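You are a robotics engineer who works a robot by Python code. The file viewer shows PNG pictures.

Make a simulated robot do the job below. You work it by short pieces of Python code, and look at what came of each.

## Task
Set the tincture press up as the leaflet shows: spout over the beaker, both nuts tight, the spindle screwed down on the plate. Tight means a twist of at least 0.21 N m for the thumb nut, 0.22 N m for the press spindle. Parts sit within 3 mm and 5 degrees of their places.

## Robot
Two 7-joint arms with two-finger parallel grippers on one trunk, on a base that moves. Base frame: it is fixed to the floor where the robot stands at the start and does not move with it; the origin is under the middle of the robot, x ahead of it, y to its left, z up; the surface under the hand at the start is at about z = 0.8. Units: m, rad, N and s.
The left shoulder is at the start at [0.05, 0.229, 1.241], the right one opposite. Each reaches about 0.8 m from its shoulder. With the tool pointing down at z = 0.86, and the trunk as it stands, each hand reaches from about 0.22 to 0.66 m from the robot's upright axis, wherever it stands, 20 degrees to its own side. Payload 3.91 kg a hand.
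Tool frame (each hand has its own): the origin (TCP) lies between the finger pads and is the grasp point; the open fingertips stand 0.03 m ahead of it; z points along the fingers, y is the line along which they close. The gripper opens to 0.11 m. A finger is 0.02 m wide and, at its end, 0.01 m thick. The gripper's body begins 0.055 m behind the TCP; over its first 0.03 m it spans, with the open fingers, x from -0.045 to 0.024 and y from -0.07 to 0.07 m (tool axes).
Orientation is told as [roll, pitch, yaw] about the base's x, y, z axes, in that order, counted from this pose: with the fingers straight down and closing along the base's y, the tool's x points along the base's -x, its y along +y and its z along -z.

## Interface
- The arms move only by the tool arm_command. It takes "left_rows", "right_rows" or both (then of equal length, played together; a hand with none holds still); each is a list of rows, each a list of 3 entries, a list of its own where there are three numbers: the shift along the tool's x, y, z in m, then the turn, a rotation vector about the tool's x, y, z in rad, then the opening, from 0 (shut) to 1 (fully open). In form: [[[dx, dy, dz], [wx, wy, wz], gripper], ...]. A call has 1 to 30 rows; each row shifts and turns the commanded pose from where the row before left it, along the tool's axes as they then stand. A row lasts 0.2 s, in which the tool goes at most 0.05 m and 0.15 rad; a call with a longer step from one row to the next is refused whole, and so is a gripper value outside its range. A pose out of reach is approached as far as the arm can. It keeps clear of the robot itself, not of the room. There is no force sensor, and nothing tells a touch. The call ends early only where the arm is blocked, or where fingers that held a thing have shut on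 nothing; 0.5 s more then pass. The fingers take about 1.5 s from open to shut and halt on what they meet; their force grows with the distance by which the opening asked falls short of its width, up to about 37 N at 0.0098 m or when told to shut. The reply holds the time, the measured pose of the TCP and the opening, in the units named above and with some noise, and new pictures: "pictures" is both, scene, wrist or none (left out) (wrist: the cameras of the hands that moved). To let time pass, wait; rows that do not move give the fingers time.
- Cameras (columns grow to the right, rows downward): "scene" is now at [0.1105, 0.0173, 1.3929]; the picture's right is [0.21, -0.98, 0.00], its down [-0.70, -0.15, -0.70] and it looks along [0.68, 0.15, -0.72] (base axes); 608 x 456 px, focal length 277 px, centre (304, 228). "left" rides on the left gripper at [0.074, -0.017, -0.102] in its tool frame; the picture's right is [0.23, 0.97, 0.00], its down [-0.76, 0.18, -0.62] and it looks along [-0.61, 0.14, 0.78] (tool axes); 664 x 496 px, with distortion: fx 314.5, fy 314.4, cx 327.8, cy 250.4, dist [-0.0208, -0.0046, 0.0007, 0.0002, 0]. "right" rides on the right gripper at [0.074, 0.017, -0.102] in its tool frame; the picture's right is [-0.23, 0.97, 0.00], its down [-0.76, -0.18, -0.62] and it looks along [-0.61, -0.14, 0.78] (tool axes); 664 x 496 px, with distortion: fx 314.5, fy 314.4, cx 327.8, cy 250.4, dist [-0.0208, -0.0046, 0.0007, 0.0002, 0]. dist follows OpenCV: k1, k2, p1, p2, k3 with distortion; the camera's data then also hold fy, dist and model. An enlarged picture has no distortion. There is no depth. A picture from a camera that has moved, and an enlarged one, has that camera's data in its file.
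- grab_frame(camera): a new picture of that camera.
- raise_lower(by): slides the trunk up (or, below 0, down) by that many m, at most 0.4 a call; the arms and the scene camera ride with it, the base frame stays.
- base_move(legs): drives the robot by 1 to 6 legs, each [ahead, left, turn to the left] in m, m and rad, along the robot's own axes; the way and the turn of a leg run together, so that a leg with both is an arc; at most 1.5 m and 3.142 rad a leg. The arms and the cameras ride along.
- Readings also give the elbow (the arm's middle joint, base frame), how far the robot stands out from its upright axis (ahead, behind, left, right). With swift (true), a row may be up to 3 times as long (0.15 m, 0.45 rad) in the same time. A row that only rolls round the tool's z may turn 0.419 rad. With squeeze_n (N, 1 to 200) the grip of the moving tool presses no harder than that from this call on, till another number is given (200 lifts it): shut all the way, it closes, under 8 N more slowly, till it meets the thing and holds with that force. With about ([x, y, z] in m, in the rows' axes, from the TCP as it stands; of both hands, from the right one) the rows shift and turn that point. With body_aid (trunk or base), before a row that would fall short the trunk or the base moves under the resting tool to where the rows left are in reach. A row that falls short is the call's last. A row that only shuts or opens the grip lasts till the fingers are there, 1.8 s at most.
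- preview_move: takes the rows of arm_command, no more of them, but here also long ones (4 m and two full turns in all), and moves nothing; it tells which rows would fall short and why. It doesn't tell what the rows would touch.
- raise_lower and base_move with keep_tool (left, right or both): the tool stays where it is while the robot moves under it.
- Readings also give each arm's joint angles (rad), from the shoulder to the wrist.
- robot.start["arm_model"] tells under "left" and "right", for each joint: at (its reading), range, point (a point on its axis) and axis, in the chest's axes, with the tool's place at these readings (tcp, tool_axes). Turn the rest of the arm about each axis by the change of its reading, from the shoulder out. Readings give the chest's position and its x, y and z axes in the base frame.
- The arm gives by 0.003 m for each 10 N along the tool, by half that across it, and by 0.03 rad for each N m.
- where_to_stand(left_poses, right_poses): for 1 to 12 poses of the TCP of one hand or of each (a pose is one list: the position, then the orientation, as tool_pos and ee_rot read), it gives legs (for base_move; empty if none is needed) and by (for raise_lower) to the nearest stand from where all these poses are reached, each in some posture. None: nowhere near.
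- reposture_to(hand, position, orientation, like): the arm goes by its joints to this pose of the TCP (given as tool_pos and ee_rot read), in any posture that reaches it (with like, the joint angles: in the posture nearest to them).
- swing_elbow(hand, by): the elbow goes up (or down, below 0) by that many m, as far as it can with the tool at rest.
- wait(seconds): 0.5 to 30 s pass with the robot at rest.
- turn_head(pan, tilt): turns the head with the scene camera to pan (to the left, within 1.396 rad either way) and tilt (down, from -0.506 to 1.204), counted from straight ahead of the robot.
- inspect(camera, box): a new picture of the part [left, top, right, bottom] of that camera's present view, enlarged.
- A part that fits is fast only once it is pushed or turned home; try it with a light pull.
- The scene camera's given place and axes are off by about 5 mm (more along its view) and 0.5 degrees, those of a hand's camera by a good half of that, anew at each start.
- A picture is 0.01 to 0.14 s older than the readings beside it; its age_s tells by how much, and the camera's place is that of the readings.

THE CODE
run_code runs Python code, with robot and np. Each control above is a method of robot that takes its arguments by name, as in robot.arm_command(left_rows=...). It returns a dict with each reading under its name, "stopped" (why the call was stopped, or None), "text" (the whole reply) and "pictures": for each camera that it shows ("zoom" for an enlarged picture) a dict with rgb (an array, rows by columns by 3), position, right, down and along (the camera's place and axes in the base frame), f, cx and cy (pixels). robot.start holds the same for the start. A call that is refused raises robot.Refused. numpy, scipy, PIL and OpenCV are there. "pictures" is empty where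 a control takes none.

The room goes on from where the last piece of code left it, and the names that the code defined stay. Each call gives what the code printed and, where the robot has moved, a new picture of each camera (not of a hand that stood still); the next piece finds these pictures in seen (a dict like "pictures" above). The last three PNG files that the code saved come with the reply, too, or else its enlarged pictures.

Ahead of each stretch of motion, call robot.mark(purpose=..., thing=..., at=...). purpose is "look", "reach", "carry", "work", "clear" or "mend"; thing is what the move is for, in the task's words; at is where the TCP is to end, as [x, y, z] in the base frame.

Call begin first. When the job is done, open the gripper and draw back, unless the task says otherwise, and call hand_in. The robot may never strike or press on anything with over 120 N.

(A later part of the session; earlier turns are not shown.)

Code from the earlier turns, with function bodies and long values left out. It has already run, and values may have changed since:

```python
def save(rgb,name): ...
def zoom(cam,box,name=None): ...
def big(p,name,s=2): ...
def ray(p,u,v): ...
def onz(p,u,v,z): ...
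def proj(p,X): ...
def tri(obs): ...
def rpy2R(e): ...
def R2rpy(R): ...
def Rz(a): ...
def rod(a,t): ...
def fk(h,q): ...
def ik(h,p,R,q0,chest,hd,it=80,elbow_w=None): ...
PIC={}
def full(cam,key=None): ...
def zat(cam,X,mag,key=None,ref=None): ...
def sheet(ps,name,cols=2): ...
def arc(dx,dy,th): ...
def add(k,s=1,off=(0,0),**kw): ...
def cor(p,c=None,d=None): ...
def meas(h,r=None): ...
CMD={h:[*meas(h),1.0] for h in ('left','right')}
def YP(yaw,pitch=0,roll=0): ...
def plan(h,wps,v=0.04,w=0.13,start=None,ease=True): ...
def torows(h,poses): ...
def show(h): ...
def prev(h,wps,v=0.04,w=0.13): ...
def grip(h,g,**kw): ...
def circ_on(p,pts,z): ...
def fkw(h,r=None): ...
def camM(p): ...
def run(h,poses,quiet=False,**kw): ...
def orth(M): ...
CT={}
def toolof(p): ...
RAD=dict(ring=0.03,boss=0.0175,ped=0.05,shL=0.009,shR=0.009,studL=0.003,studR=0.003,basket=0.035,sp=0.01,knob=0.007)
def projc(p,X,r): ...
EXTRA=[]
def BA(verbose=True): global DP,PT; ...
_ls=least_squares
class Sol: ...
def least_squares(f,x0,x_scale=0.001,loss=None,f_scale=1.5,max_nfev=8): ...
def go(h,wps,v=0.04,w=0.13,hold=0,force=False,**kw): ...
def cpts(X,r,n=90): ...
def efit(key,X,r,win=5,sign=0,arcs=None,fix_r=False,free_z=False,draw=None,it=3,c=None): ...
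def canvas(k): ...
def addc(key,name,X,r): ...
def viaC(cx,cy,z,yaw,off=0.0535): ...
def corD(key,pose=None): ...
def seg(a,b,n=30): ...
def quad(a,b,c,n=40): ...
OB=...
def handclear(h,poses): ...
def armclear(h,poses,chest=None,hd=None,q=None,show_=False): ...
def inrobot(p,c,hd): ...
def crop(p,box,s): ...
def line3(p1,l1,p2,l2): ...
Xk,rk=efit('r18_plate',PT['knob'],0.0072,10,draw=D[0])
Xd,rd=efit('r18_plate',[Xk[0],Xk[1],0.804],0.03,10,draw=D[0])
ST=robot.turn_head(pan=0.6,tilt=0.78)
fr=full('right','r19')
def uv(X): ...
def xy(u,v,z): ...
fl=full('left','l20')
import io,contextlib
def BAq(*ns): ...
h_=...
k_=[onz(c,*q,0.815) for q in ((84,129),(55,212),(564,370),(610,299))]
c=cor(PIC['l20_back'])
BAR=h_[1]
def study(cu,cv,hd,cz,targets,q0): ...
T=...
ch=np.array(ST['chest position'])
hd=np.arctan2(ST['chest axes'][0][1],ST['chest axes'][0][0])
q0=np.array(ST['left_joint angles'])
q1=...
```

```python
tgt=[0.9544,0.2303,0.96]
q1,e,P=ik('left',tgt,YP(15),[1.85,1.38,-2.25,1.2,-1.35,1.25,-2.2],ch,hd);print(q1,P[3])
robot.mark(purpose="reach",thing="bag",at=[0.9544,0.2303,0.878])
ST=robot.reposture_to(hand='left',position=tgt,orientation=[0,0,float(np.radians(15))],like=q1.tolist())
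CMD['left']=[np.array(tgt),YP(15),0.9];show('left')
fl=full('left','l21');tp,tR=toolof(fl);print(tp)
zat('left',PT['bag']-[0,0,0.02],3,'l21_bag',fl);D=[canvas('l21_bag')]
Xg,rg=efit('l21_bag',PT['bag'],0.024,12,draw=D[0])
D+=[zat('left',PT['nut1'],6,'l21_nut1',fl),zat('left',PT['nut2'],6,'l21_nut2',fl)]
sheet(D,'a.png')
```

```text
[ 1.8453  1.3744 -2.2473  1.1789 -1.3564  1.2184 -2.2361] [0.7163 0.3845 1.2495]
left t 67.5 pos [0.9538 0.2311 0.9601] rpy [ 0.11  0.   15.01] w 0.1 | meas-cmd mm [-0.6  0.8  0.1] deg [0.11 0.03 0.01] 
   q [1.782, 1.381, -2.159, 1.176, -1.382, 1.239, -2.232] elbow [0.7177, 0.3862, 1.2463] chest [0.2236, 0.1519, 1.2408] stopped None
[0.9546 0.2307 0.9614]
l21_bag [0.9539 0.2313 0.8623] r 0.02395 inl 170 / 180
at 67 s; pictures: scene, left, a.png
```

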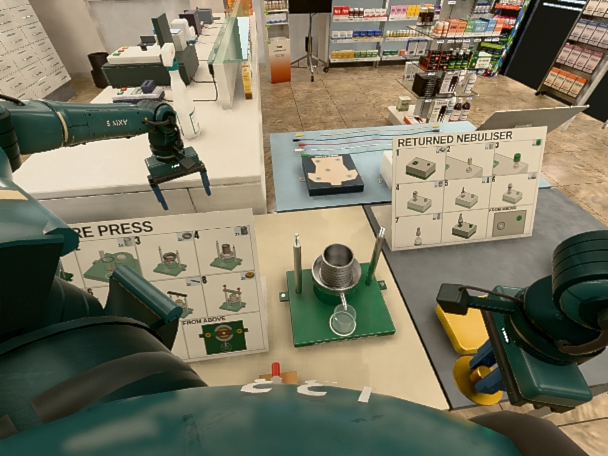

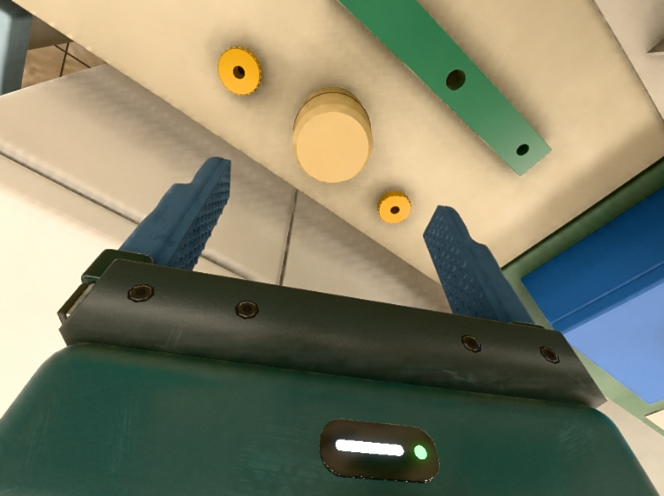

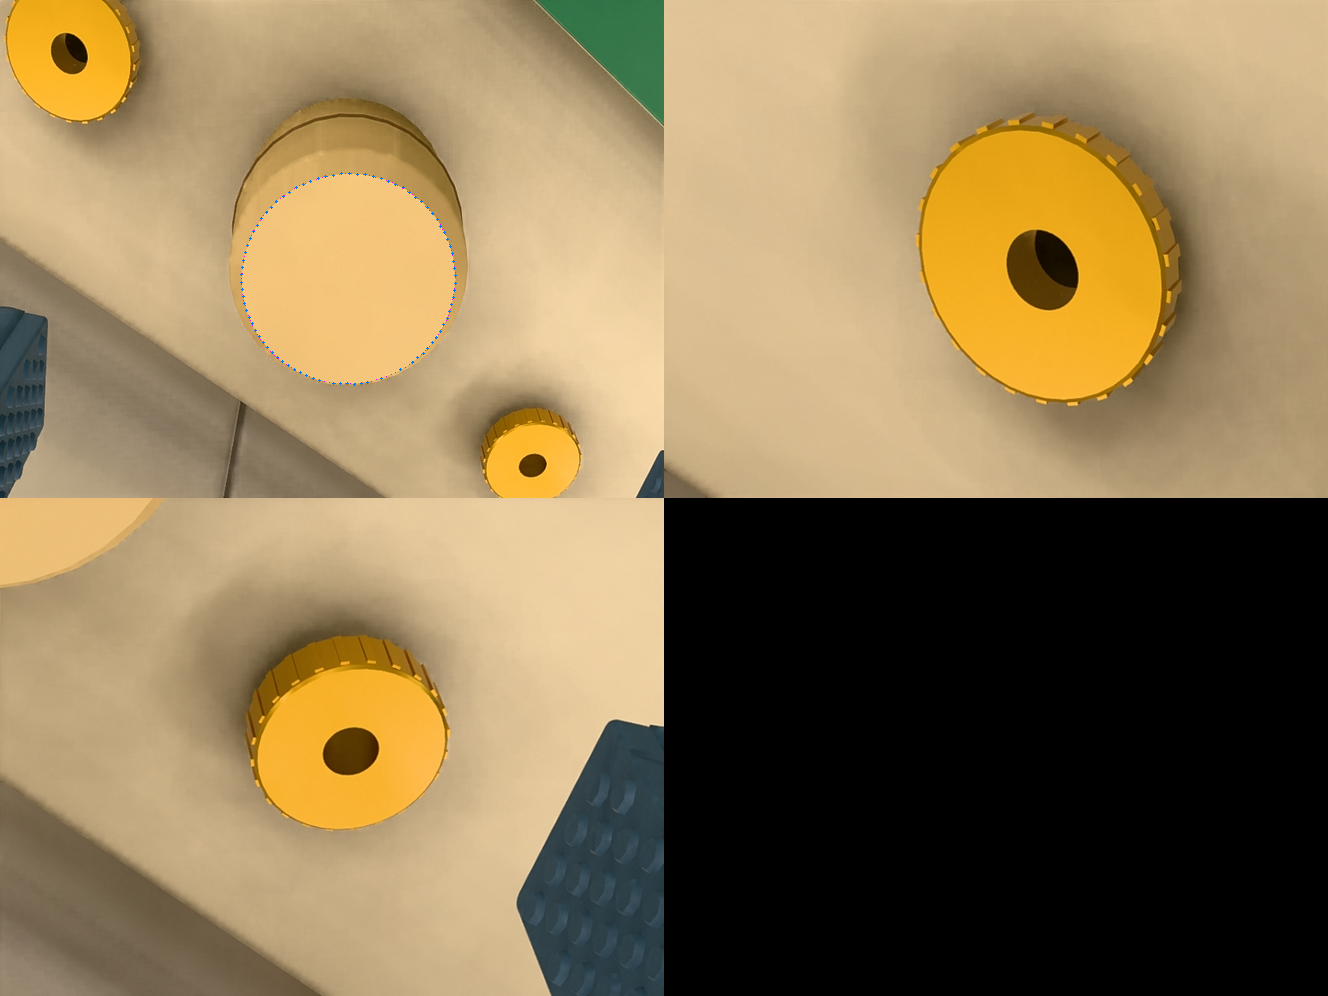

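```python
RAD['bag']=0.024;addc('l21_bag','bag',Xg,rg);add('l21_nut1',nut1=(1042.5-664,269.5));add('l21_nut2',nut2=(351,751-498));BAq('bag','nut1','nut2','l21')
def intool(key):
    p=PIC[key];q=dict(p);t,M=CT[p['cam']];q['position']=t.copy();q['right'],q['down'],q['along']=M.T;return cor(q)
FO=[('r13_basket',0.0943,-1,92,299),('r13_basket',0.0943,1,544,203),('r18_plate',0.0435,-1,147.5,293),('r18_plate',0.0435,1,456,227),('r9_pan',0.029,-1,414,270),('r9_pan',0.029,1,511,249),('r0_press',0.1098,1,535,25),('r5_beaker',0.0454,-1,170,176),('r5_beaker',0.0454,1,472,110)]
def ff(x,FO): return np.ravel([proj(intool(k),[x[0],x[3]+sg*(w/2+x[1]),x[2]])[0]-[u,v] for k,w,sg,u,v in FO])
so=_ls(ff,[0.008,0,0.03,0],args=(FO,),x_scale=1e-3);print(so.x,so.fun.round(1))
c=cor(PIC['l21_bag']);X=PT['bag']
for dz in (0.003,0.005,0.007):
    for r in (0.027,0.0275,0.028): q=proj(c,cpts(Xg-[0,0,dz],r));print(dz,r,q.min(0).round(1),q.max(0).round(1))
sheet([zat('left',(215,185),4,'l21_f1',fl),zat('left',(450,230),4,'l21_f2',fl)],'a.png')
```

```text
left [-0.0013  0.0003 -0.0048 -0.0015 -0.006  -0.0027] [0.0006 0.0012 0.0016 0.0014 0.0013 0.0013]
right [ 0.0027  0.0004  0.0036  0.0007 -0.0004 -0.0031] [0.0004 0.0012 0.0015 0.0011 0.0013 0.0012]
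bag [0.9538 0.2304 0.8628] [0.001  0.0005 0.0022]
nut1 [0.9511 0.1537 0.8162] [0.0008 0.0005 0.0021]
nut2 [0.9918 0.3175 0.8166] [0.0012 0.0008 0.0024]
l21 [-0.0004 -0.0001  0.      0.0002 -0.0003 -0.0002]
rms 0.48992562703850606 [(('s2_back', 'shL'), array([ 0.1, -2.3])), (('r2_press', 'boss'), array([-1.1,  2.3]))]
[ 0.0095  0.0009  0.0303 -0.0002] [ 0.4 -0.4 -0.9 -0.7 -0.7 -0.1  0.9 -0.4  1.5 -0.7 -0.5  0.   0.5  0.4 -0.4 -0.2 -0.5  1.3]
0.003 0.027 [230.4 155.4] [468.2 390.2]
0.003 0.0275 [228.2 152.9] [470.4 392.1]
0.003 0.028 [226.  150.3] [472.7 393.9]
0.005 0.027 [231.2 152.9] [467.3 386.5]
0.005 0.0275 [229.1 150.4] [469.5 388.3]
0.005 0.028 [226.9 147.9] [471.7 390.1]
0.007 0.027 [232.  150.5] [466.3 382.8]
0.007 0.0275 [229.9 147.9] [468.5 384.6]
0.007 0.028 [227.7 145.4] [470.7 386.4]
at 67 s; pictures: a.png
```

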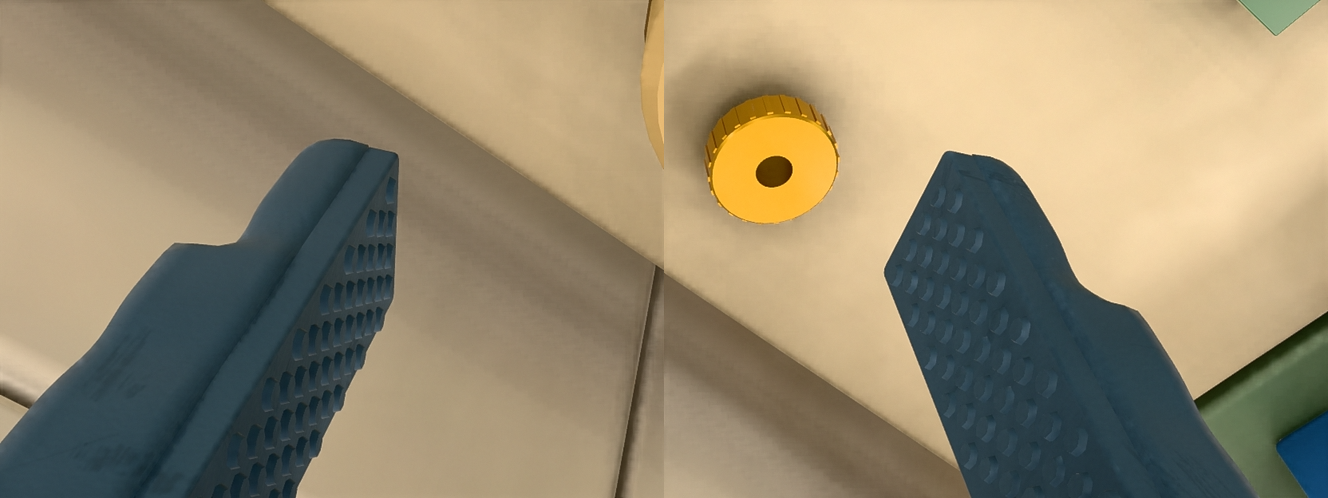

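```python
for k,u,v in (('l21_f1',398.5,153),('l21_f1',394,297),('l21_f2',283,151),('l21_f2',220.5,272)): print(onz(intool(k),u,v,0.0303))
go('left',[([0.954,0.2306,0.915],None,0.72),([0.954,0.2306,0.8805],None,0.66)],v=0.03,pictures='none')
grip('left',0,squeeze_n=15,pictures='none')
fl=full('left','l22');tp,tR=toolof(fl);print(tp)
zat('left',PT['bag']-[0,0,0.02],2.2,'l22_bag',fl);D=[canvas('l22_bag')]
Xg,rg=efit('l22_bag',PT['bag'],0.024,12,draw=D[0],free_z=True);print(tR.T@(Xg-tp))
sheet(D,'a.png',1)
W=[([0.945,0.22,0.95],None,None),([0.85,0.07,1.05],YP(5),None),([0.72,-0.06,1.07],YP(-8),None),([0.6587,-0.0702,1.035],YP(-10),None)]
print(handclear('left',[(a,b,0.5) for a,b,g in plan('left',W+[([0.6587,-0.0702,0.972],None,None)],0.005)]),armclear('left',plan('left',W+[([0.6587,-0.0702,0.972],None,None)]),show_=True));prev('left',W+[([0.6587,-0.0702,0.972],None,None)])
```

```text
[ 0.011  -0.05    0.0303]
[-0.0081 -0.0498  0.0303]
[0.0111 0.0516 0.0303]
[-0.0082  0.0517  0.0303]
left t 68.6 pos [0.9537 0.23   0.8801] rpy [ 0.11  0.   15.01] w 0.0735 | meas-cmd mm [-0.3 -0.6 -0.4] deg [0.11 0.03 0.01] 
   q [1.518, 1.271, -2.169, 1.045, -1.223, 1.014, -2.304] elbow [0.7271, 0.3555, 1.2242] chest [0.2235, 0.1519, 1.2409] stopped None
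   fk-cmd mm [0.1 0.4 0.1] deg [0.1  0.08 0.11]
left t 70.0 pos [0.954  0.2295 0.8802] rpy [ 0.11 -0.11 15.01] w 0.0544 | meas-cmd mm [ 0.  -1.1 -0.3] deg [ 0.14 -0.08  0.01] 
   q [1.518, 1.269, -2.168, 1.044, -1.223, 1.014, -2.304] elbow [0.7271, 0.3555, 1.2242] chest [0.2235, 0.1519, 1.2409] stopped None
   fk-cmd mm [ 0.5 -0.7  0.4] deg [0.05 0.03 0.04]
[0.9552 0.2305 0.8803]
l22_bag [0.9544 0.2312 0.8609] r 0.02400 inl 170 / 180
[0.0006 0.0009 0.0194]
[0.9529 0.2297 0.8996] [ 1.58  1.31 -2.17  1.1  -1.27  1.06 -2.27] [0.7244 0.3647 1.2309] 0.0
[0.9479 0.2236 0.937 ] [ 1.71  1.36 -2.15  1.19 -1.37  1.17 -2.21] [0.7181 0.3806 1.2408] 0.0
[0.9375 0.209  0.9704] [ 1.81  1.4  -2.13  1.28 -1.44  1.27 -2.14] [0.7137 0.3901 1.2468] 0.0
[0.9226 0.184  0.9951] [ 1.86  1.4  -2.11  1.37 -1.47  1.34 -2.07] [0.7137 0.3897 1.2515] 0.0
[0.9059 0.1555 1.0144] [ 1.9   1.37 -2.09  1.44 -1.48  1.39 -2.  ] [0.7166 0.383  1.2569] 0.0
[0.8878 0.1256 1.03  ] [ 1.92  1.33 -2.07  1.5  -1.48  1.42 -1.94] [0.7209 0.3718 1.2632] 0.0
[0.8682 0.0952 1.0424] [ 1.93  1.27 -2.06  1.55 -1.46  1.44 -1.88] [0.7258 0.3572 1.2702] 0.0
[0.8462 0.0651 1.0512] [ 1.94  1.21 -2.04  1.6  -1.45  1.44 -1.82] [0.7303 0.3402 1.2772] 0.0
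[0.8235 0.035  1.0573] [ 1.94  1.14 -2.03  1.63 -1.43  1.44 -1.77] [0.7345 0.3198 1.2841] 0.0
[0.8001 0.0051 1.0623] [ 1.93  1.07 -2.02  1.65 -1.41  1.43 -1.73] [0.7374 0.2966 1.2909] 0.0
[ 0.7747 -0.0233  1.0663] [ 1.92  0.99 -2.    1.66 -1.39  1.42 -1.69] [0.7386 0.2724 1.2971] 0.0
[ 0.7456 -0.0478  1.0692] [ 1.92  0.91 -1.99  1.69 -1.38  1.41 -1.64] [0.7379 0.2496 1.3025] 0.0
[ 0.7105 -0.0622  1.0688] [ 1.92  0.86 -1.98  1.75 -1.37  1.4  -1.56] [0.7363 0.2334 1.3066] 0.0
[ 0.6756 -0.068   1.0546] [ 1.9   0.82 -1.98  1.83 -1.4   1.36 -1.47] [0.7353 0.2203 1.3053] 0.0
[ 0.6587 -0.0702  1.0237] [ 1.84  0.79 -2.01  1.86 -1.45  1.29 -1.41] [0.7358 0.2088 1.2948] 0.0
[ 0.6587 -0.0702  0.9854] [ 1.77  0.77 -2.04  1.84 -1.51  1.22 -1.39] [0.7369 0.2011 1.2787] 0.0
[ 0.6587 -0.0702  0.972 ] [ 1.75  0.76 -2.05  1.83 -1.54  1.19 -1.39] [0.7371 0.1981 1.2727] 0.0
{'postL': (0.031, 4), 'studL': (0.02, 0), 'postR': (0.03, 4), 'studR': (0.019, 0), 'basket': (0.001, 4), 'counter': (0.036, 0)} ({'leaf': 0.069, 'studL': 0.112, 'studR': 0.113}, array([ 1.745 ,  0.7601, -2.0532,  1.8281, -1.5363,  1.1902, -1.3898]))
17 every row is in reach
at 70 s; pictures: scene, left, a.png
```

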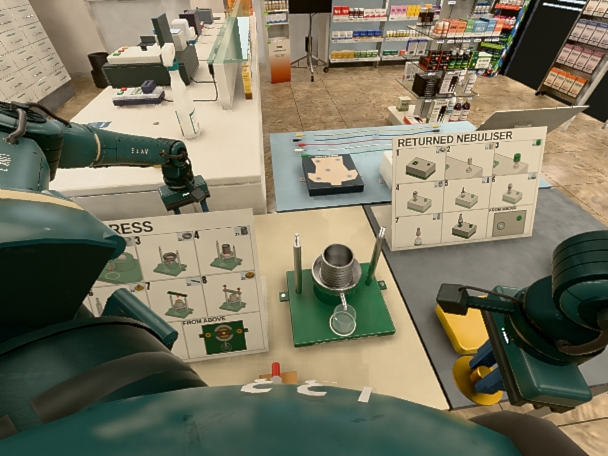

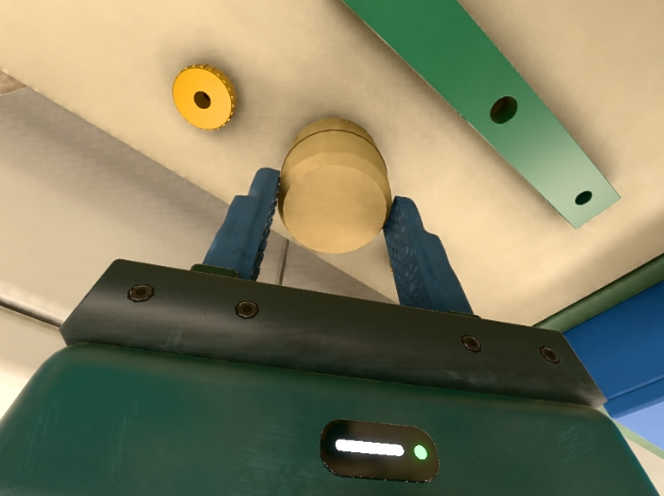

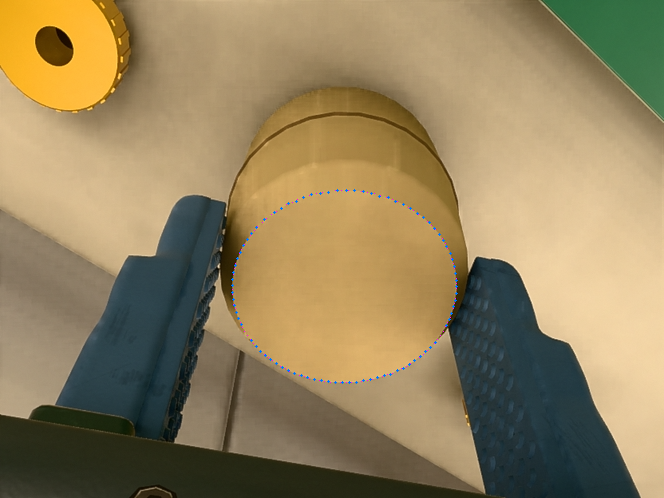

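```python
D=[zat('left',(540,152),3.2,'l22_bar',fl),zat('left',PT['nut1'],6,'l22_nut1',fl)]
robot.mark(purpose="carry",thing="bag",at=[0.6587,-0.0702,0.973])
go('left',W,v=0.035,hold=1)
fl=full('left','l23');fs=full('scene','s23');tp,tR=toolof(fl);print(tp)
zat('left',(333,165),2.2,'l23_bag',fl);zat('scene',PT['basketF']+[0,0,0.02],5,'s23_b',fs);D+=[canvas('l23_bag'),canvas('s23_b')]
Xg,rg=efit('l23_bag',tp+tR@[0.0006,0.0009,0.0194],0.024,8,draw=D[2],free_z=True);print(tR.T@(Xg-tp))
Xb,_=efit('l23_bag',PT['basketF'],0.0336,5,draw=D[2],fix_r=True,arcs=[(185,355)])
sheet(D,'a.png')
```

```text
left t 74.0 pos [ 0.6584 -0.0706  1.0348] rpy [ 0.   -0.17 -9.85] w 0.0544 | meas-cmd mm [-0.3 -0.4 -0.2] deg [-0.03 -0.17  0.15] 
   q [1.815, 0.803, -1.934, 1.862, -1.461, 1.347, -1.4] elbow [0.7373, 0.2127, 1.2892] chest [0.2238, 0.1508, 1.2418] stopped None
   fk-cmd mm [ 0.1 -1.   0.5] deg [ 0.01 -0.09  0.25]
[ 0.6588 -0.0712  1.0352]
l23_bag [ 0.6584 -0.0701  1.0158] r 0.02400 inl 169 / 180
[0.0006 0.0009 0.0194]
l23_bag [ 0.6592 -0.069   0.9405] r 0.03360 inl 50 / 82
at 74 s; pictures: scene, left, a.png
```

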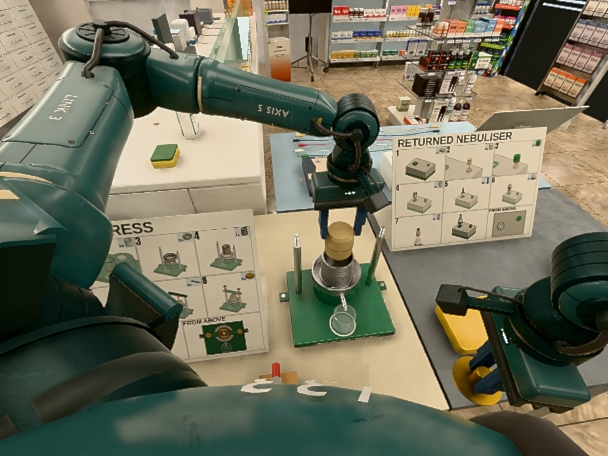

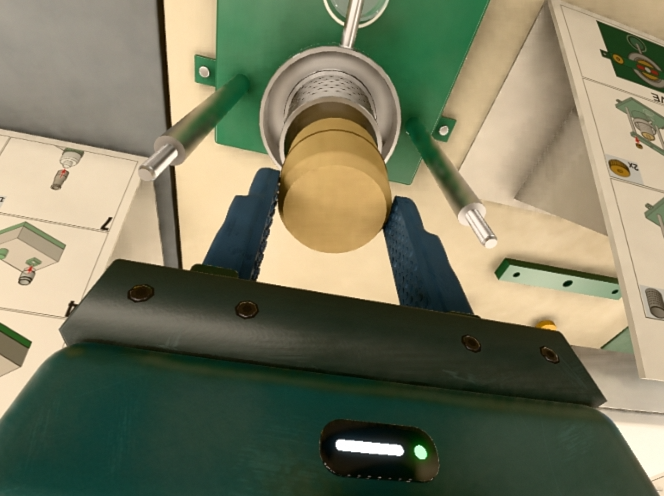

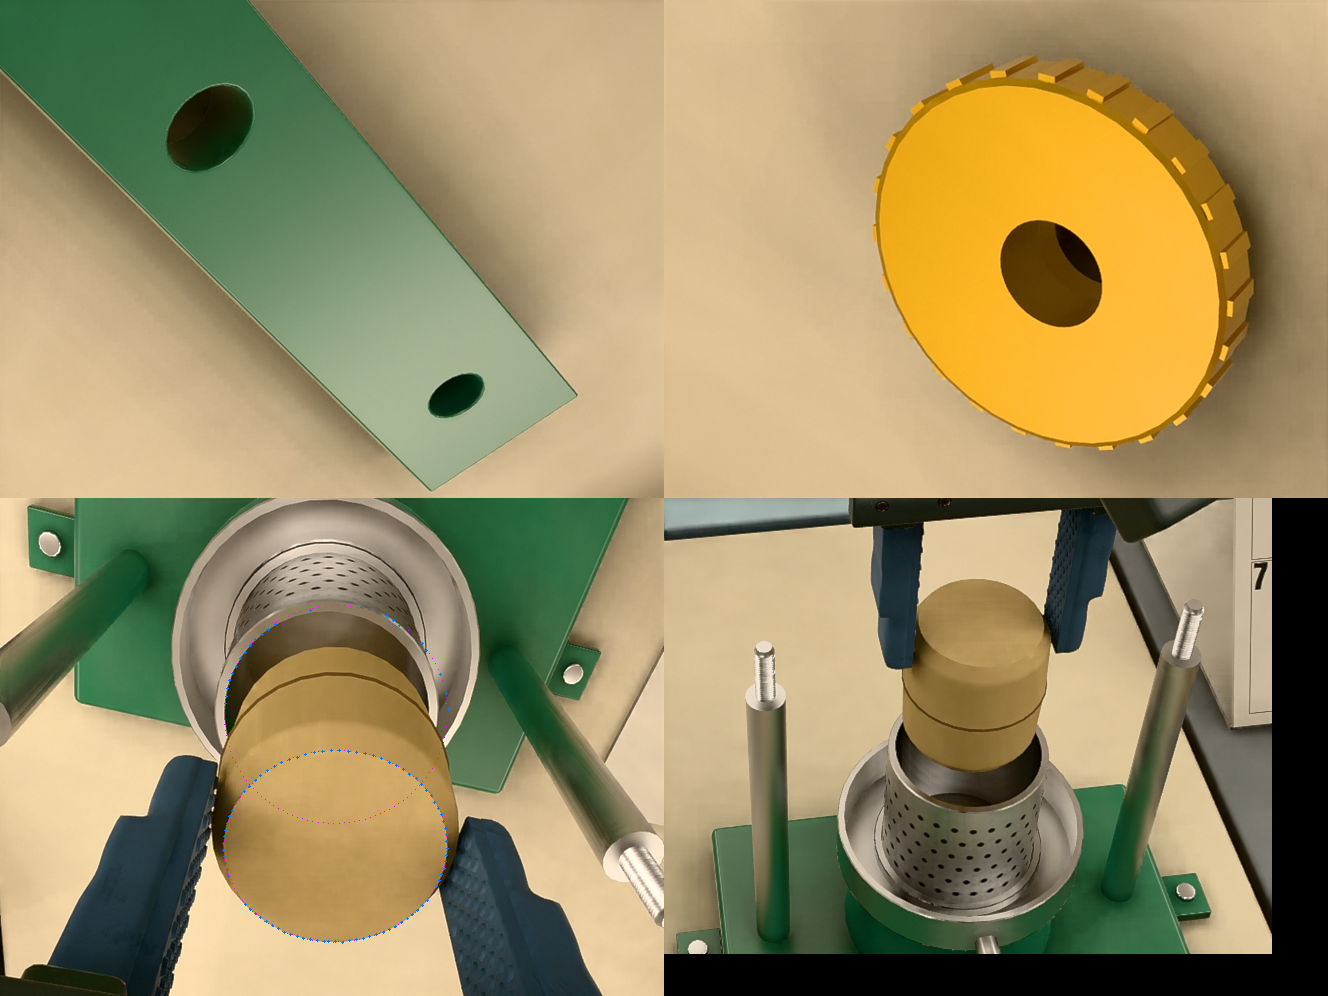

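```python
zat('left',(160,160),6,'l23_studR',fl);zat('left',(480,226),6,'l23_studL',fl);zat('left',(330,115),3.5,'l23_b',fl)
D=[canvas(k) for k in ('l23_studR','l23_studL','l23_b','s23_b')]
c=cor(PIC['l23_bag']);g=circ_on(c,[(216,215),(440,215),(330,100)],0.9405);print(g)
Xb,_=efit('l23_b',g[0],0.0336,4,draw=D[2],fix_r=True,arcs=[(185,355)])
Xi,ri=efit('l23_b',Xb,0.031,4,draw=D[2],arcs=[(185,355)],sign=1)
g=circ_on(c,[(171,140),(480,140),(215,255),(440,245)],0.8917);print(g)
Xp,_=efit('l23_b',g[0],0.055,4,draw=D[2],free_z=True,arcs=[(140,40)])
print({n:proj(corD('s23_b','s19'),PT[n])[0].round(1) for n in ('studL','studR','lugR')})
cs=corD('s23_b','s19');efit('s23_b',Xg,0.024,8,draw=D[3],c=cs,fix_r=True);efit('s23_b',PT['basketF'],0.0336,4,draw=D[3],c=cs,fix_r=True,arcs=[(0,180)])
sheet(D,'a.png')
```

```text
(array([ 0.6575, -0.0715,  0.9405]), np.float64(0.03360198700310569), np.float64(3.7368518913502145e-16))
l23_b [ 0.6577 -0.0718  0.9405] r 0.03360 inl 62 / 82
l23_b [ 0.658  -0.0718  0.9405] r 0.03069 inl 82 / 82
(array([ 0.6551, -0.0727,  0.8917]), np.float64(0.05427742582950326), np.float64(0.00036462244532579257))
l23_b [ 0.6552 -0.0729  0.8915] r 0.05500 inl 49 / 108
{'studL': array([ 99.7, 150. ]), 'studR': array([530.3, 107.2]), 'lugR': array([521.6, 392.6])}
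s23_b [ 0.6596 -0.0696  1.0158] r 0.02400 inl 160 / 180
s23_b [ 0.6588 -0.0703  0.9405] r 0.03360 inl 57 / 89
at 74 s; pictures: a.png
```

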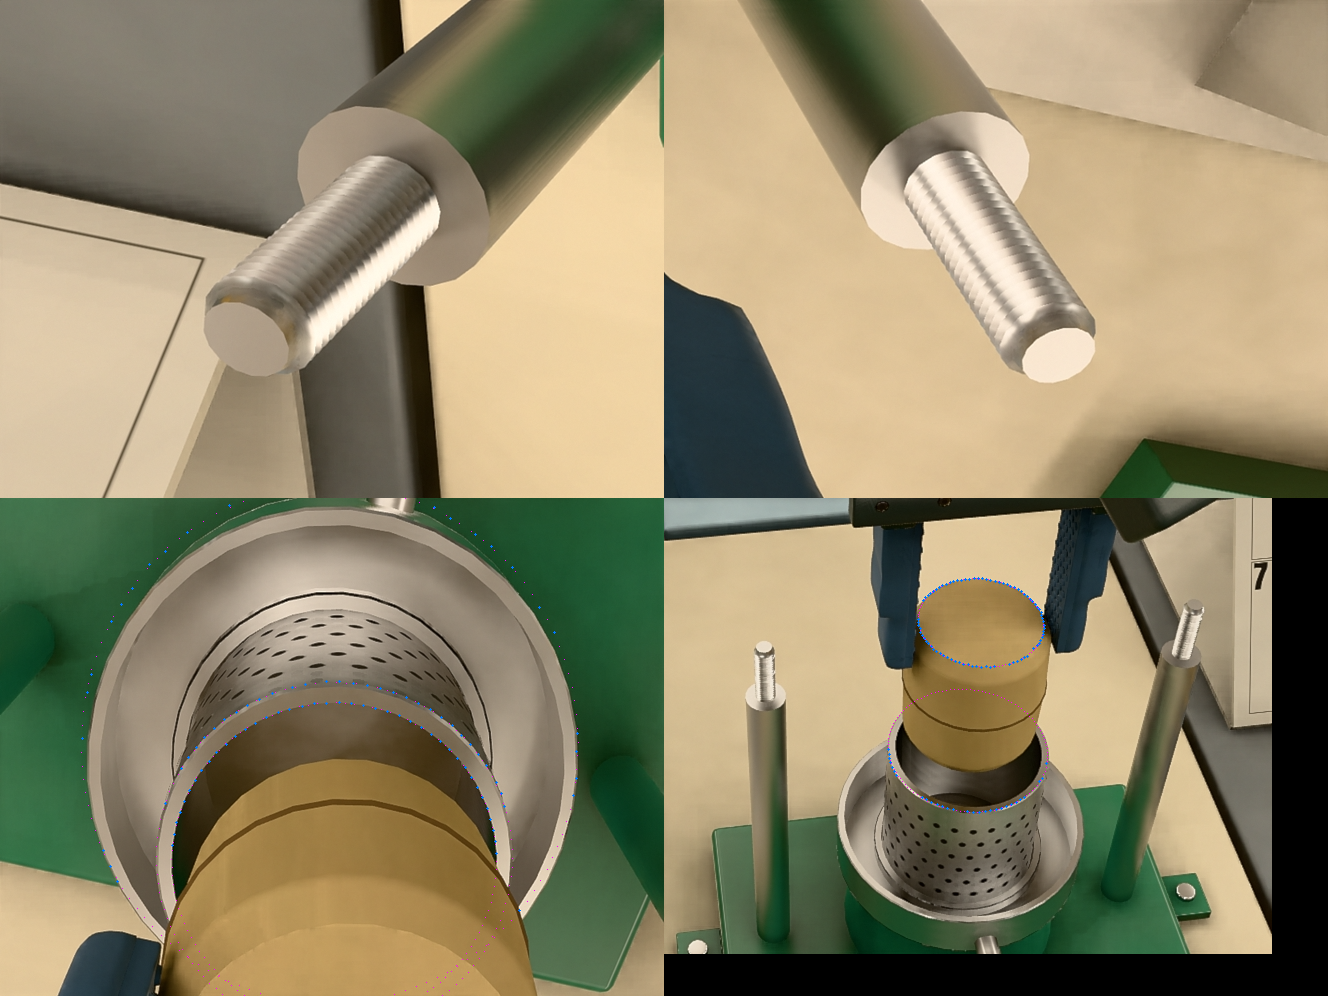

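```python
add('l23_studR',studR=(246.5,339),shR=(394,196));add('l23_studL',off=(664,0),studL=(1058.5,355),shL=(945,180.5));add('l23_bag',off=(0,498),lugR=(49.5,544),lugL=(573.5,674))
addc('l23_b','basketF',[0.6579,-0.0718,0.9405],0.0336);add('l22_nut1',nut1=(1051.5-664,273.5));addc('l22_bag','bag',[0.9544,0.2312,0.8609],0.024)
add('l22_bar',barC=(209.5,127),barL=(456.5,395.5));add('l20_bar',barC=(337.5,257),barL=(541,321));RAD.update(barC=0.0068,barL=0.0049,nut1=0.0043,nut2=0.0043)
FL=[('l21_f1',0.1,-1,398.5,153),('l21_f2',0.1,1,283,151)]
def intool(key,c=None):
    p=PIC[key];q=dict(p);t,M=CT[p['cam']];q['position']=t.copy();q['right'],q['down'],q['along']=M.T;return cor(q,c)
EXTRA[:]=[lambda C,X:[(proj(intool(k,C[PIC[k]['cam']]),[0.0095,sg*(w/2+0.0009),0.0302])[0]-[u,v])/2 for k,w,sg,u,v in FL+FO[:4]]]
BAq('studL','studR','shL','boss','basketF','barC','barL','nut1','nut2','l19','l20','l21','l22','l23')
c=corD('l23_b');tp,tR=toolof(cor(PIC['l23_b'],DP['l23']));print('tool',tp)
p=CMD['left'][0];q=p+[-0.0006,-0.0013,0];dz=tp[2]-(PT['basketF'][2]+0.0302+0.0017);print(dz)
go('left',[(q-[0,0,0.012],None,None),(q-[0,0,dz],None,None)],v=0.014,hold=1,pictures='none')
fl=full('left','l24');fs=full('scene','s24')
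sheet([zat('left',(333,165),2.2,'l24_bag',fl),zat('scene',PT['basketF']+[0,0,0.01],6,'s24_b',fs)],'a.png')
```

```text
left [-0.0023  0.0014 -0.0046 -0.0016 -0.0057 -0.0018] [0.0002 0.0003 0.0004 0.0011 0.0011 0.001 ]
right [ 0.0029  0.0005  0.0036  0.0005 -0.0007 -0.0024] [0.0003 0.0002 0.0004 0.0011 0.0012 0.0011]
barC [0.8836 0.2919 0.8153] [0.0005 0.0007 0.0014]
barL [0.8965 0.3758 0.8156] [0.0006 0.001  0.0013]
basketF [ 0.6588 -0.0706  0.9402] [0.0003 0.0003 0.0006]
boss [ 0.6597 -0.0706  0.8664] [0.0003 0.0003 0.0007]
nut1 [0.9524 0.1533 0.8159] [0.0006 0.0003 0.0008]
nut2 [0.9932 0.3176 0.8164] [0.0009 0.0007 0.0013]
shL [0.674  0.0131 0.9853] [0.0003 0.0002 0.0004]
studL [0.674  0.0132 1.0132] [0.0003 0.0002 0.0004]
studR [ 0.6455 -0.1543  1.0132] [0.0003 0.0003 0.0004]
l19 [ 0.0005 -0.0005  0.0002  0.0013 -0.0006 -0.0003]
l20 [ 0.0003  0.     -0.0003 -0.0003  0.001  -0.    ]
l21 [-0.0002 -0.0003  0.0001  0.0003 -0.0002 -0.0004]
l22 [ 0.0001 -0.0002  0.0001  0.0001  0.0001  0.0008]
l23 [ 0.002  -0.0003 -0.0006 -0.0005  0.0004 -0.0001]
rms 0.506049603327657 [(('s2_back', 'shL'), array([ 0.1, -2.4])), (('r2_press', 'boss'), array([-1.1,  2.3]))]
tool [ 0.6581 -0.0692  1.0355]
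0.06339206737415326
left t 75.7 pos [ 0.6567 -0.0717  0.9711] rpy [ 0.   -0.29 -9.85] w 0.0544 | meas-cmd mm [-1.4 -0.2 -0.5] deg [-0.05 -0.28  0.15] 
   q [1.709, 0.764, -2.005, 1.826, -1.56, 1.22, -1.379] elbow [0.7371, 0.1979, 1.2668] chest [0.2216, 0.1512, 1.2406] stopped None
   fk-cmd mm [-3.  -1.4 -0. ] deg [ 0.01 -0.15  0.16]
at 76 s; pictures: scene, left, a.png
```

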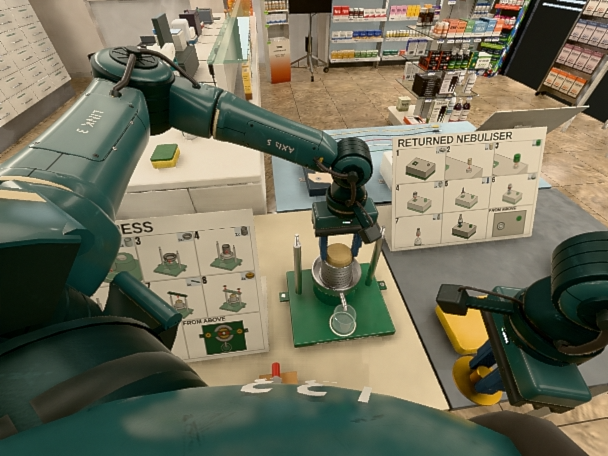

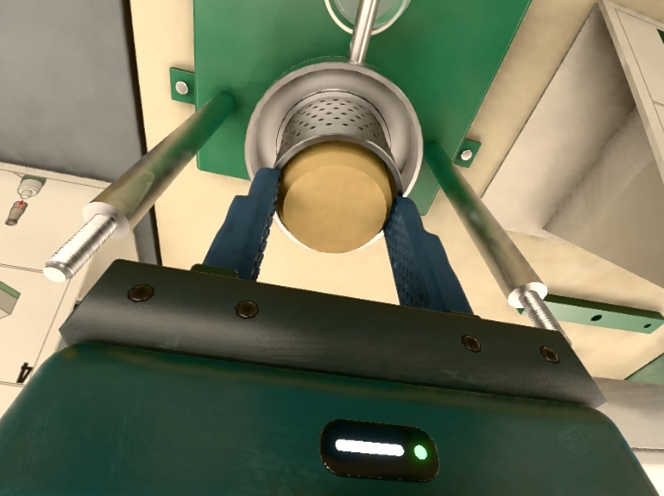

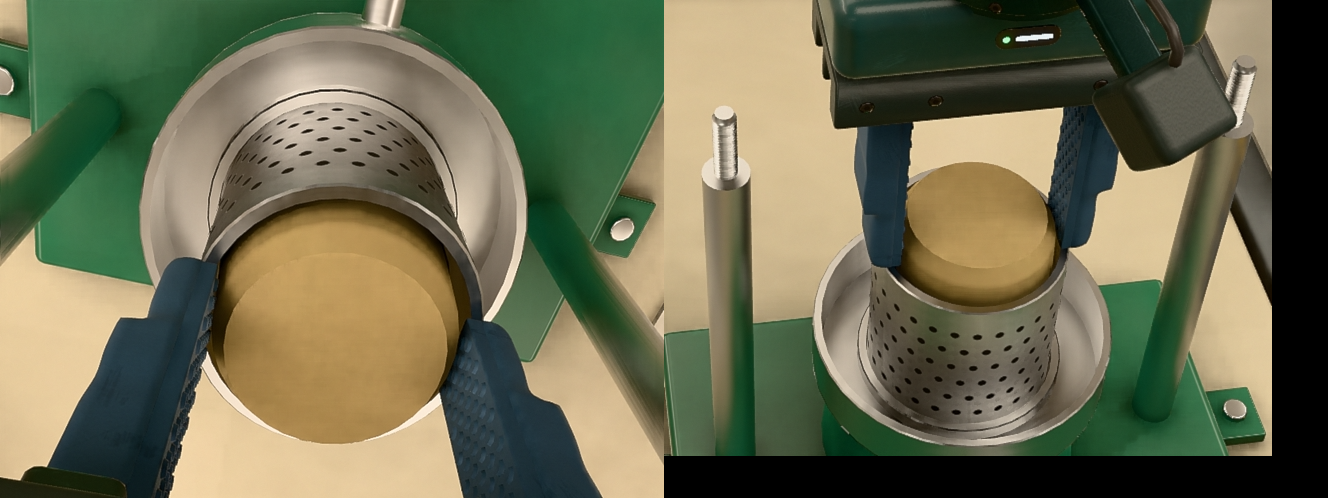

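```python
def run2(pl,pr,**kw):
    global ST
    n=max(len(pl),len(pr));pl=pl+[pl[-1]]*(n-len(pl));pr=pr+[pr[-1]]*(n-len(pr))
    a=dict(left_rows=torows('left',pl),right_rows=torows('right',pr));t=robot.preview_move(**a)['text']
    if 'every row is in reach' not in t: raise RuntimeError(t)
    ST=robot.arm_command(**a,**kw);CMD['left']=list(pl[-1]);CMD['right']=list(pr[-1]);show('left');show('right')
    if 'out of reach' in ST['text'] or ST['stopped']: print(ST['text'])
robot.mark(purpose="clear",thing="bag",at=[0.665,-0.066,1.04])
grip('left',0.59,pictures='none',quiet=True)
pl=plan('left',[([0.664,-0.067,1.04],YP(-6),0.58),([0.75,0.0,1.12],YP(25),0.55),([0.83,0.15,1.15],YP(60),0.52)],w=0.14)
pr=[tuple(CMD['right'])]*5+plan('right',[([0.60,-0.084,1.02],YP(-120),None),([0.6588,-0.0706,0.998],YP(-120),None)],v=0.035);pr+=[pr[-1]]
print([round(float(np.linalg.norm(pl[min(i,len(pl)-1)][0]-pr[i][0])),2) for i in range(len(pr))],handclear('left',pl),handclear('right',pr),armclear('right',pr))
robot.mark(purpose="carry",thing="plate",at=[0.6588,-0.0706,0.975])
run2(pl,pr)
fr=full('right','r25');fs=full('scene','s25');tp,tR=toolof(fr);print(tp)
zat('right',(322,170),3,'r25_b',fr);zat('scene',PT['basketF']+[0,0,0.01],6,'s25_b',fs);D=[canvas('r25_b'),canvas('s25_b')]
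Xk,_=efit('r25_b',tp+tR@[0,0,0.0115],0.008,14,draw=D[0],free_z=True);print(tR.T@(Xk-tp))
Xd,_=efit('r25_b',Xk-[0,0,0.024],0.03,8,draw=D[0],free_z=True,arcs=[(160,10),(70,110)]);print(tR.T@(Xd-tp))
sheet(D,'a.png')
```

```text
[0.3, 0.3, 0.32, 0.35, 0.38, 0.39, 0.38, 0.38, 0.38, 0.38, 0.38, 0.37, 0.34, 0.32, 0.32, 0.32] {'leaf': (0.047, 4), 'postL': (0.027, 4), 'studL': (0.028, 4), 'postR': (0.024, 4), 'studR': (0.029, 4), 'basket': (0.019, 4)} {'postL': (0.059, 4), 'postR': (0.047, 4), 'studR': (0.049, 0), 'basket': (0.029, 4)} ({'studR': 0.113}, array([ 1.4378, -0.3714, -1.5693,  0.7163, -1.6952,  1.5221, -0.7516]))
Traceback (most recent call last):
  File "code55", line 14, in <module>
    run2(pl,pr)
    ~~~~^^^^^^^
  File "code55", line 5, in run2
    if 'every row is in reach' not in t: raise RuntimeError(t)
                                         ^^^^^^^^^^^^^^^^^^^^^
RuntimeError: right hand would fall short: row 15 (row 15: joint 2 at its end (1 is at the shoulder); short by 0.014 m and 0.0 rad; no clear posture reaches the last pose from here; it does with the base 0.1 m ahead and 0.0 to the left; with body_aid the robot looks for a place from which the rows are in reach)
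at 76 s; pictures: scene, left
```

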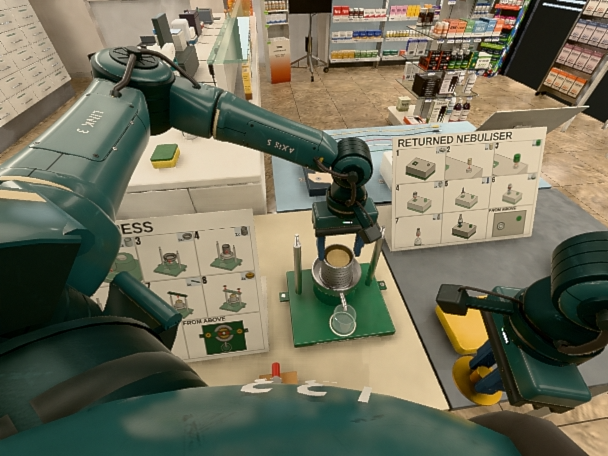

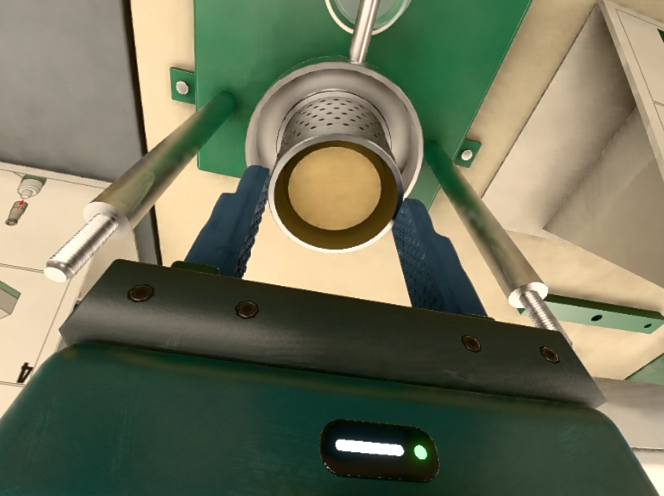

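```python
fl=full('left','l25');zat('left',(333,185),3.5,'l25_bag',fl);D=[canvas('l25_bag')]
Xb,_=efit('l25_bag',[0.657,-0.071,0.9402],0.0336,14,draw=D[0],free_z=True,sign=-1,arcs=[(20,160),(200,340)])
Xi,ri=efit('l25_bag',[0.657,-0.071,0.9402],0.0307,14,draw=D[0],sign=1)
Xg,_=efit('l25_bag',[0.657,-0.071,0.931],0.024,14,draw=D[0],free_z=True,sign=-1)
sheet(D,'a.png',1)
T=[('bar',[0.8836,0.292,0.833],81),('nut1',[0.952,0.1533,0.835],0),('nut2',[0.993,0.3176,0.835],5),('studR',[0.6455,-0.1543,1.035],0),('studL',[0.674,0.013,1.035],0)]
for st in ((-0.448,0.21,-46,1.241),(-0.448,0.23,-47,1.241)):
    print(st);study(*st,T,[1.85,1.3,-2.15,1.5,-1.45,1.4,-2.0])
    for P_ in ([0.6588,-0.0706,0.975],[0.6588,-0.0706,1.11]):
        q,e,P=ik('right',P_,YP(-120),ST['right_joint angles'],xy(st[0],st[1],1.241),np.radians(st[2]));print('  right',q.round(2),e)
```

```text
l25_bag [ 0.6589 -0.0713  0.9402] r 0.03360 inl 119 / 135
l25_bag [ 0.6583 -0.0703  0.9402] r 0.03196 inl 94 / 180
l25_bag [ 0.6587 -0.0718  0.9313] r 0.02400 inl 180 / 180
(-0.448, 0.21, -46, 1.241)
   bar [ 1.55  1.26 -2.3   1.44 -1.46  0.82 -0.79] elbow [0.737 0.46  1.225] err 0.0000 leaf 0.074
   nut1 [ 1.35  0.8  -2.05  0.84 -1.23  1.   -2.36] elbow [0.757 0.321 1.182] err 0.0000 leaf 0.097
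   nut2 [ 1.31  1.04 -2.12  0.75 -1.04  0.97 -2.67] elbow [0.752 0.397 1.187] err 0.0000 leaf 0.094
   studR [ 1.75  0.16 -1.92  1.2  -1.29  1.34 -1.36] elbow [0.687 0.137 1.288] err 0.0000 leaf 0.209
   studL [ 1.87  0.7  -2.    1.89 -1.42  1.29 -1.22] elbow [0.753 0.291 1.306] err 0.0000 leaf 0.175
  right [ 1.37 -0.12 -1.53  1.05 -1.77  1.53 -0.68] 4.9881548503497476e-05
  right [ 1.61 -0.12 -1.41  1.07 -1.61  1.72 -0.66] 4.0655102237188235e-05
(-0.448, 0.23, -47, 1.241)
   bar [ 1.54  1.25 -2.29  1.46 -1.48  0.83 -0.73] elbow [0.746 0.467 1.225] err 0.0000 leaf 0.076
   nut1 [ 1.35  0.78 -2.05  0.83 -1.24  1.   -2.33] elbow [0.762 0.327 1.181] err 0.0000 leaf 0.098
   nut2 [ 1.32  1.05 -2.12  0.8  -1.07  0.96 -2.61] elbow [0.759 0.41  1.19 ] err 0.0000 leaf 0.097
   studR [ 1.73  0.12 -1.92  1.11 -1.28  1.35 -1.39] elbow [0.681 0.138 1.284] err 0.0000 leaf 0.207
   studL [ 1.86  0.66 -1.99  1.84 -1.41  1.29 -1.22] elbow [0.756 0.291 1.306] err 0.0000 leaf 0.175
  right [ 1.38 -0.11 -1.53  1.02 -1.77  1.53 -0.73] 7.39680451819032e-05
  right [ 1.61 -0.11 -1.41  1.04 -1.62  1.72 -0.72] 6.11726607732765e-05
at 76 s; pictures: a.png
```

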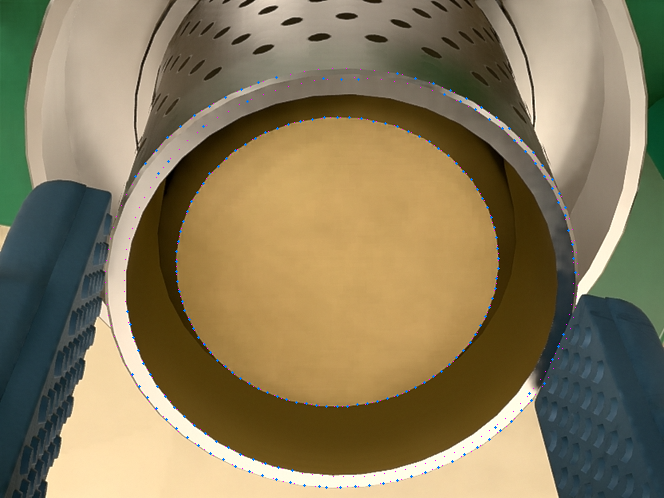

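```python
robot.mark(purpose="reach",thing="crossbar",at=[0.84,0.17,1.13])
go('left',[([0.664,-0.067,1.04],YP(-6),0.58),([0.755,0.0,1.115],YP(25),0.55),([0.84,0.17,1.13],YP(62),0.52)],w=0.14,pictures='none')
ch=np.array(ST['chest position']);hd=np.arctan2(ST['chest axes'][0][1],ST['chest axes'][0][0])
d=Rz(hd).T@(xy(-0.448,0.21,ch[2])-ch);print(d)
robot.mark(purpose="carry",thing="plate",at=[0.6588,-0.0706,0.973])
ST=robot.base_move(legs=[arc(d[0],d[1],np.radians(-46)-hd)]);print(ST['text']);print(uv(np.array(ST['chest position'])))
for h in CMD: CMD[h]=[*meas(h),CMD[h][2]]
W=[([0.60,-0.075,1.02],YP(-118),None),([0.6588,-0.0706,0.996],YP(-120),None)]
print(handclear('right',plan('right',W,0.005)))
go('right',W,v=0.035,hold=1)
fr=full('right','r26');fs=full('scene','s26');tp,tR=toolof(fr);print(tp)
zat('right',(322,170),3,'r26_b',fr);zat('scene',PT['basketF']+[0,0,0.0],5,'s26_b',fs);D=[canvas('r26_b'),canvas('s26_b')]
Xk,_=efit('r26_b',tp+tR@[0,0,0.0115],0.008,14,draw=D[0],free_z=True);print(tR.T@(Xk-tp))
Xd,_=efit('r26_b',Xk-[0,0,0.024],0.03,8,draw=D[0],free_z=True,arcs=[(160,10),(70,110)]);print(tR.T@(Xd-tp))
sheet(D,'a.png')
```

```text
left t 79.2 pos [0.8383 0.1696 1.1311] rpy [-0.23  0.29 61.88] w 0.0589 | meas-cmd mm [-1.7 -0.4  1.1] deg [-0.36 -0.07 -0.12] 
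   q [2.138, 1.527, -1.902, 1.751, -1.504, 1.792, -0.939] elbow [0.6934, 0.4251, 1.2513] chest [0.2215, 0.1511, 1.241] stopped None
   fk-cmd mm [-3.3 -1.6  1.9] deg [-0.31 -0.14 -0.16]
[-0.0274  0.0628  0.    ]
t: 80.5
left_tool_pos: [0.8649, 0.287, 1.1328]
left_ee_rot: [-0.002, 0.003, 1.173]
left_gripper_width: 0.0589
left_joint angles: [2.138, 1.525, -1.902, 1.749, -1.503, 1.792, -0.941]
left_elbow: [0.6988, 0.526, 1.253]
right_tool_pos: [0.4295, -0.0758, 1.0191]
right_ee_rot: [-0.003, -0.001, -1.934]
right_gripper_width: 0.0172
right_joint angles: [1.386, 0.55, -1.501, 2.168, -1.716, 1.637, -0.401]
right_elbow: [0.2084, -0.2801, 1.1914]
trunk travel left (down, up): [-0.461, 0.042]
robot x, y, heading: [0.2537, 0.2142, -0.802]
stands out: [0.44, 0.295, 0.591, 0.432]
chest position: [0.2559, 0.2124, 1.2405]
chest axes: [[0.6955, -0.7185, -0.0004], [0.7185, 0.6955, 0.0005], [-0.0001, -0.0006, 1.0]]
head pan, tilt: [0.6, 0.778]
[-0.4456  0.2111  1.2405]
{'postL': (0.059, 4), 'postR': (0.051, 4), 'studR': (0.047, 0), 'basket': (0.027, 4)}
right t 82.5 pos [ 0.6553 -0.0688  0.997 ] rpy [   0.      0.17 -119.86] w 0.0172 | meas-cmd mm [-3.5  1.8  1. ] deg [ 0.15 -0.09  0.14] 
   q [1.41, -0.096, -1.515, 1.096, -1.744, 1.557, -0.66] elbow [0.3683, -0.1636, 1.1927] chest [0.2547, 0.2117, 1.2417] stopped None
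   fk-cmd mm [-1.8 -0.6  1.1] deg [ 0.16 -0.14 -0.02]
[ 0.6567 -0.0689  0.9968]
r26_b [ 0.6576 -0.0677  0.9858] r 0.00800 inl 136 / 180
[0.0014 0.0001 0.011 ]
r26_b [ 0.6586 -0.0671  0.9626] r 0.03000 inl 68 / 122
[0.0024 0.0007 0.0342]
at 83 s; pictures: scene, right, left, a.png
```

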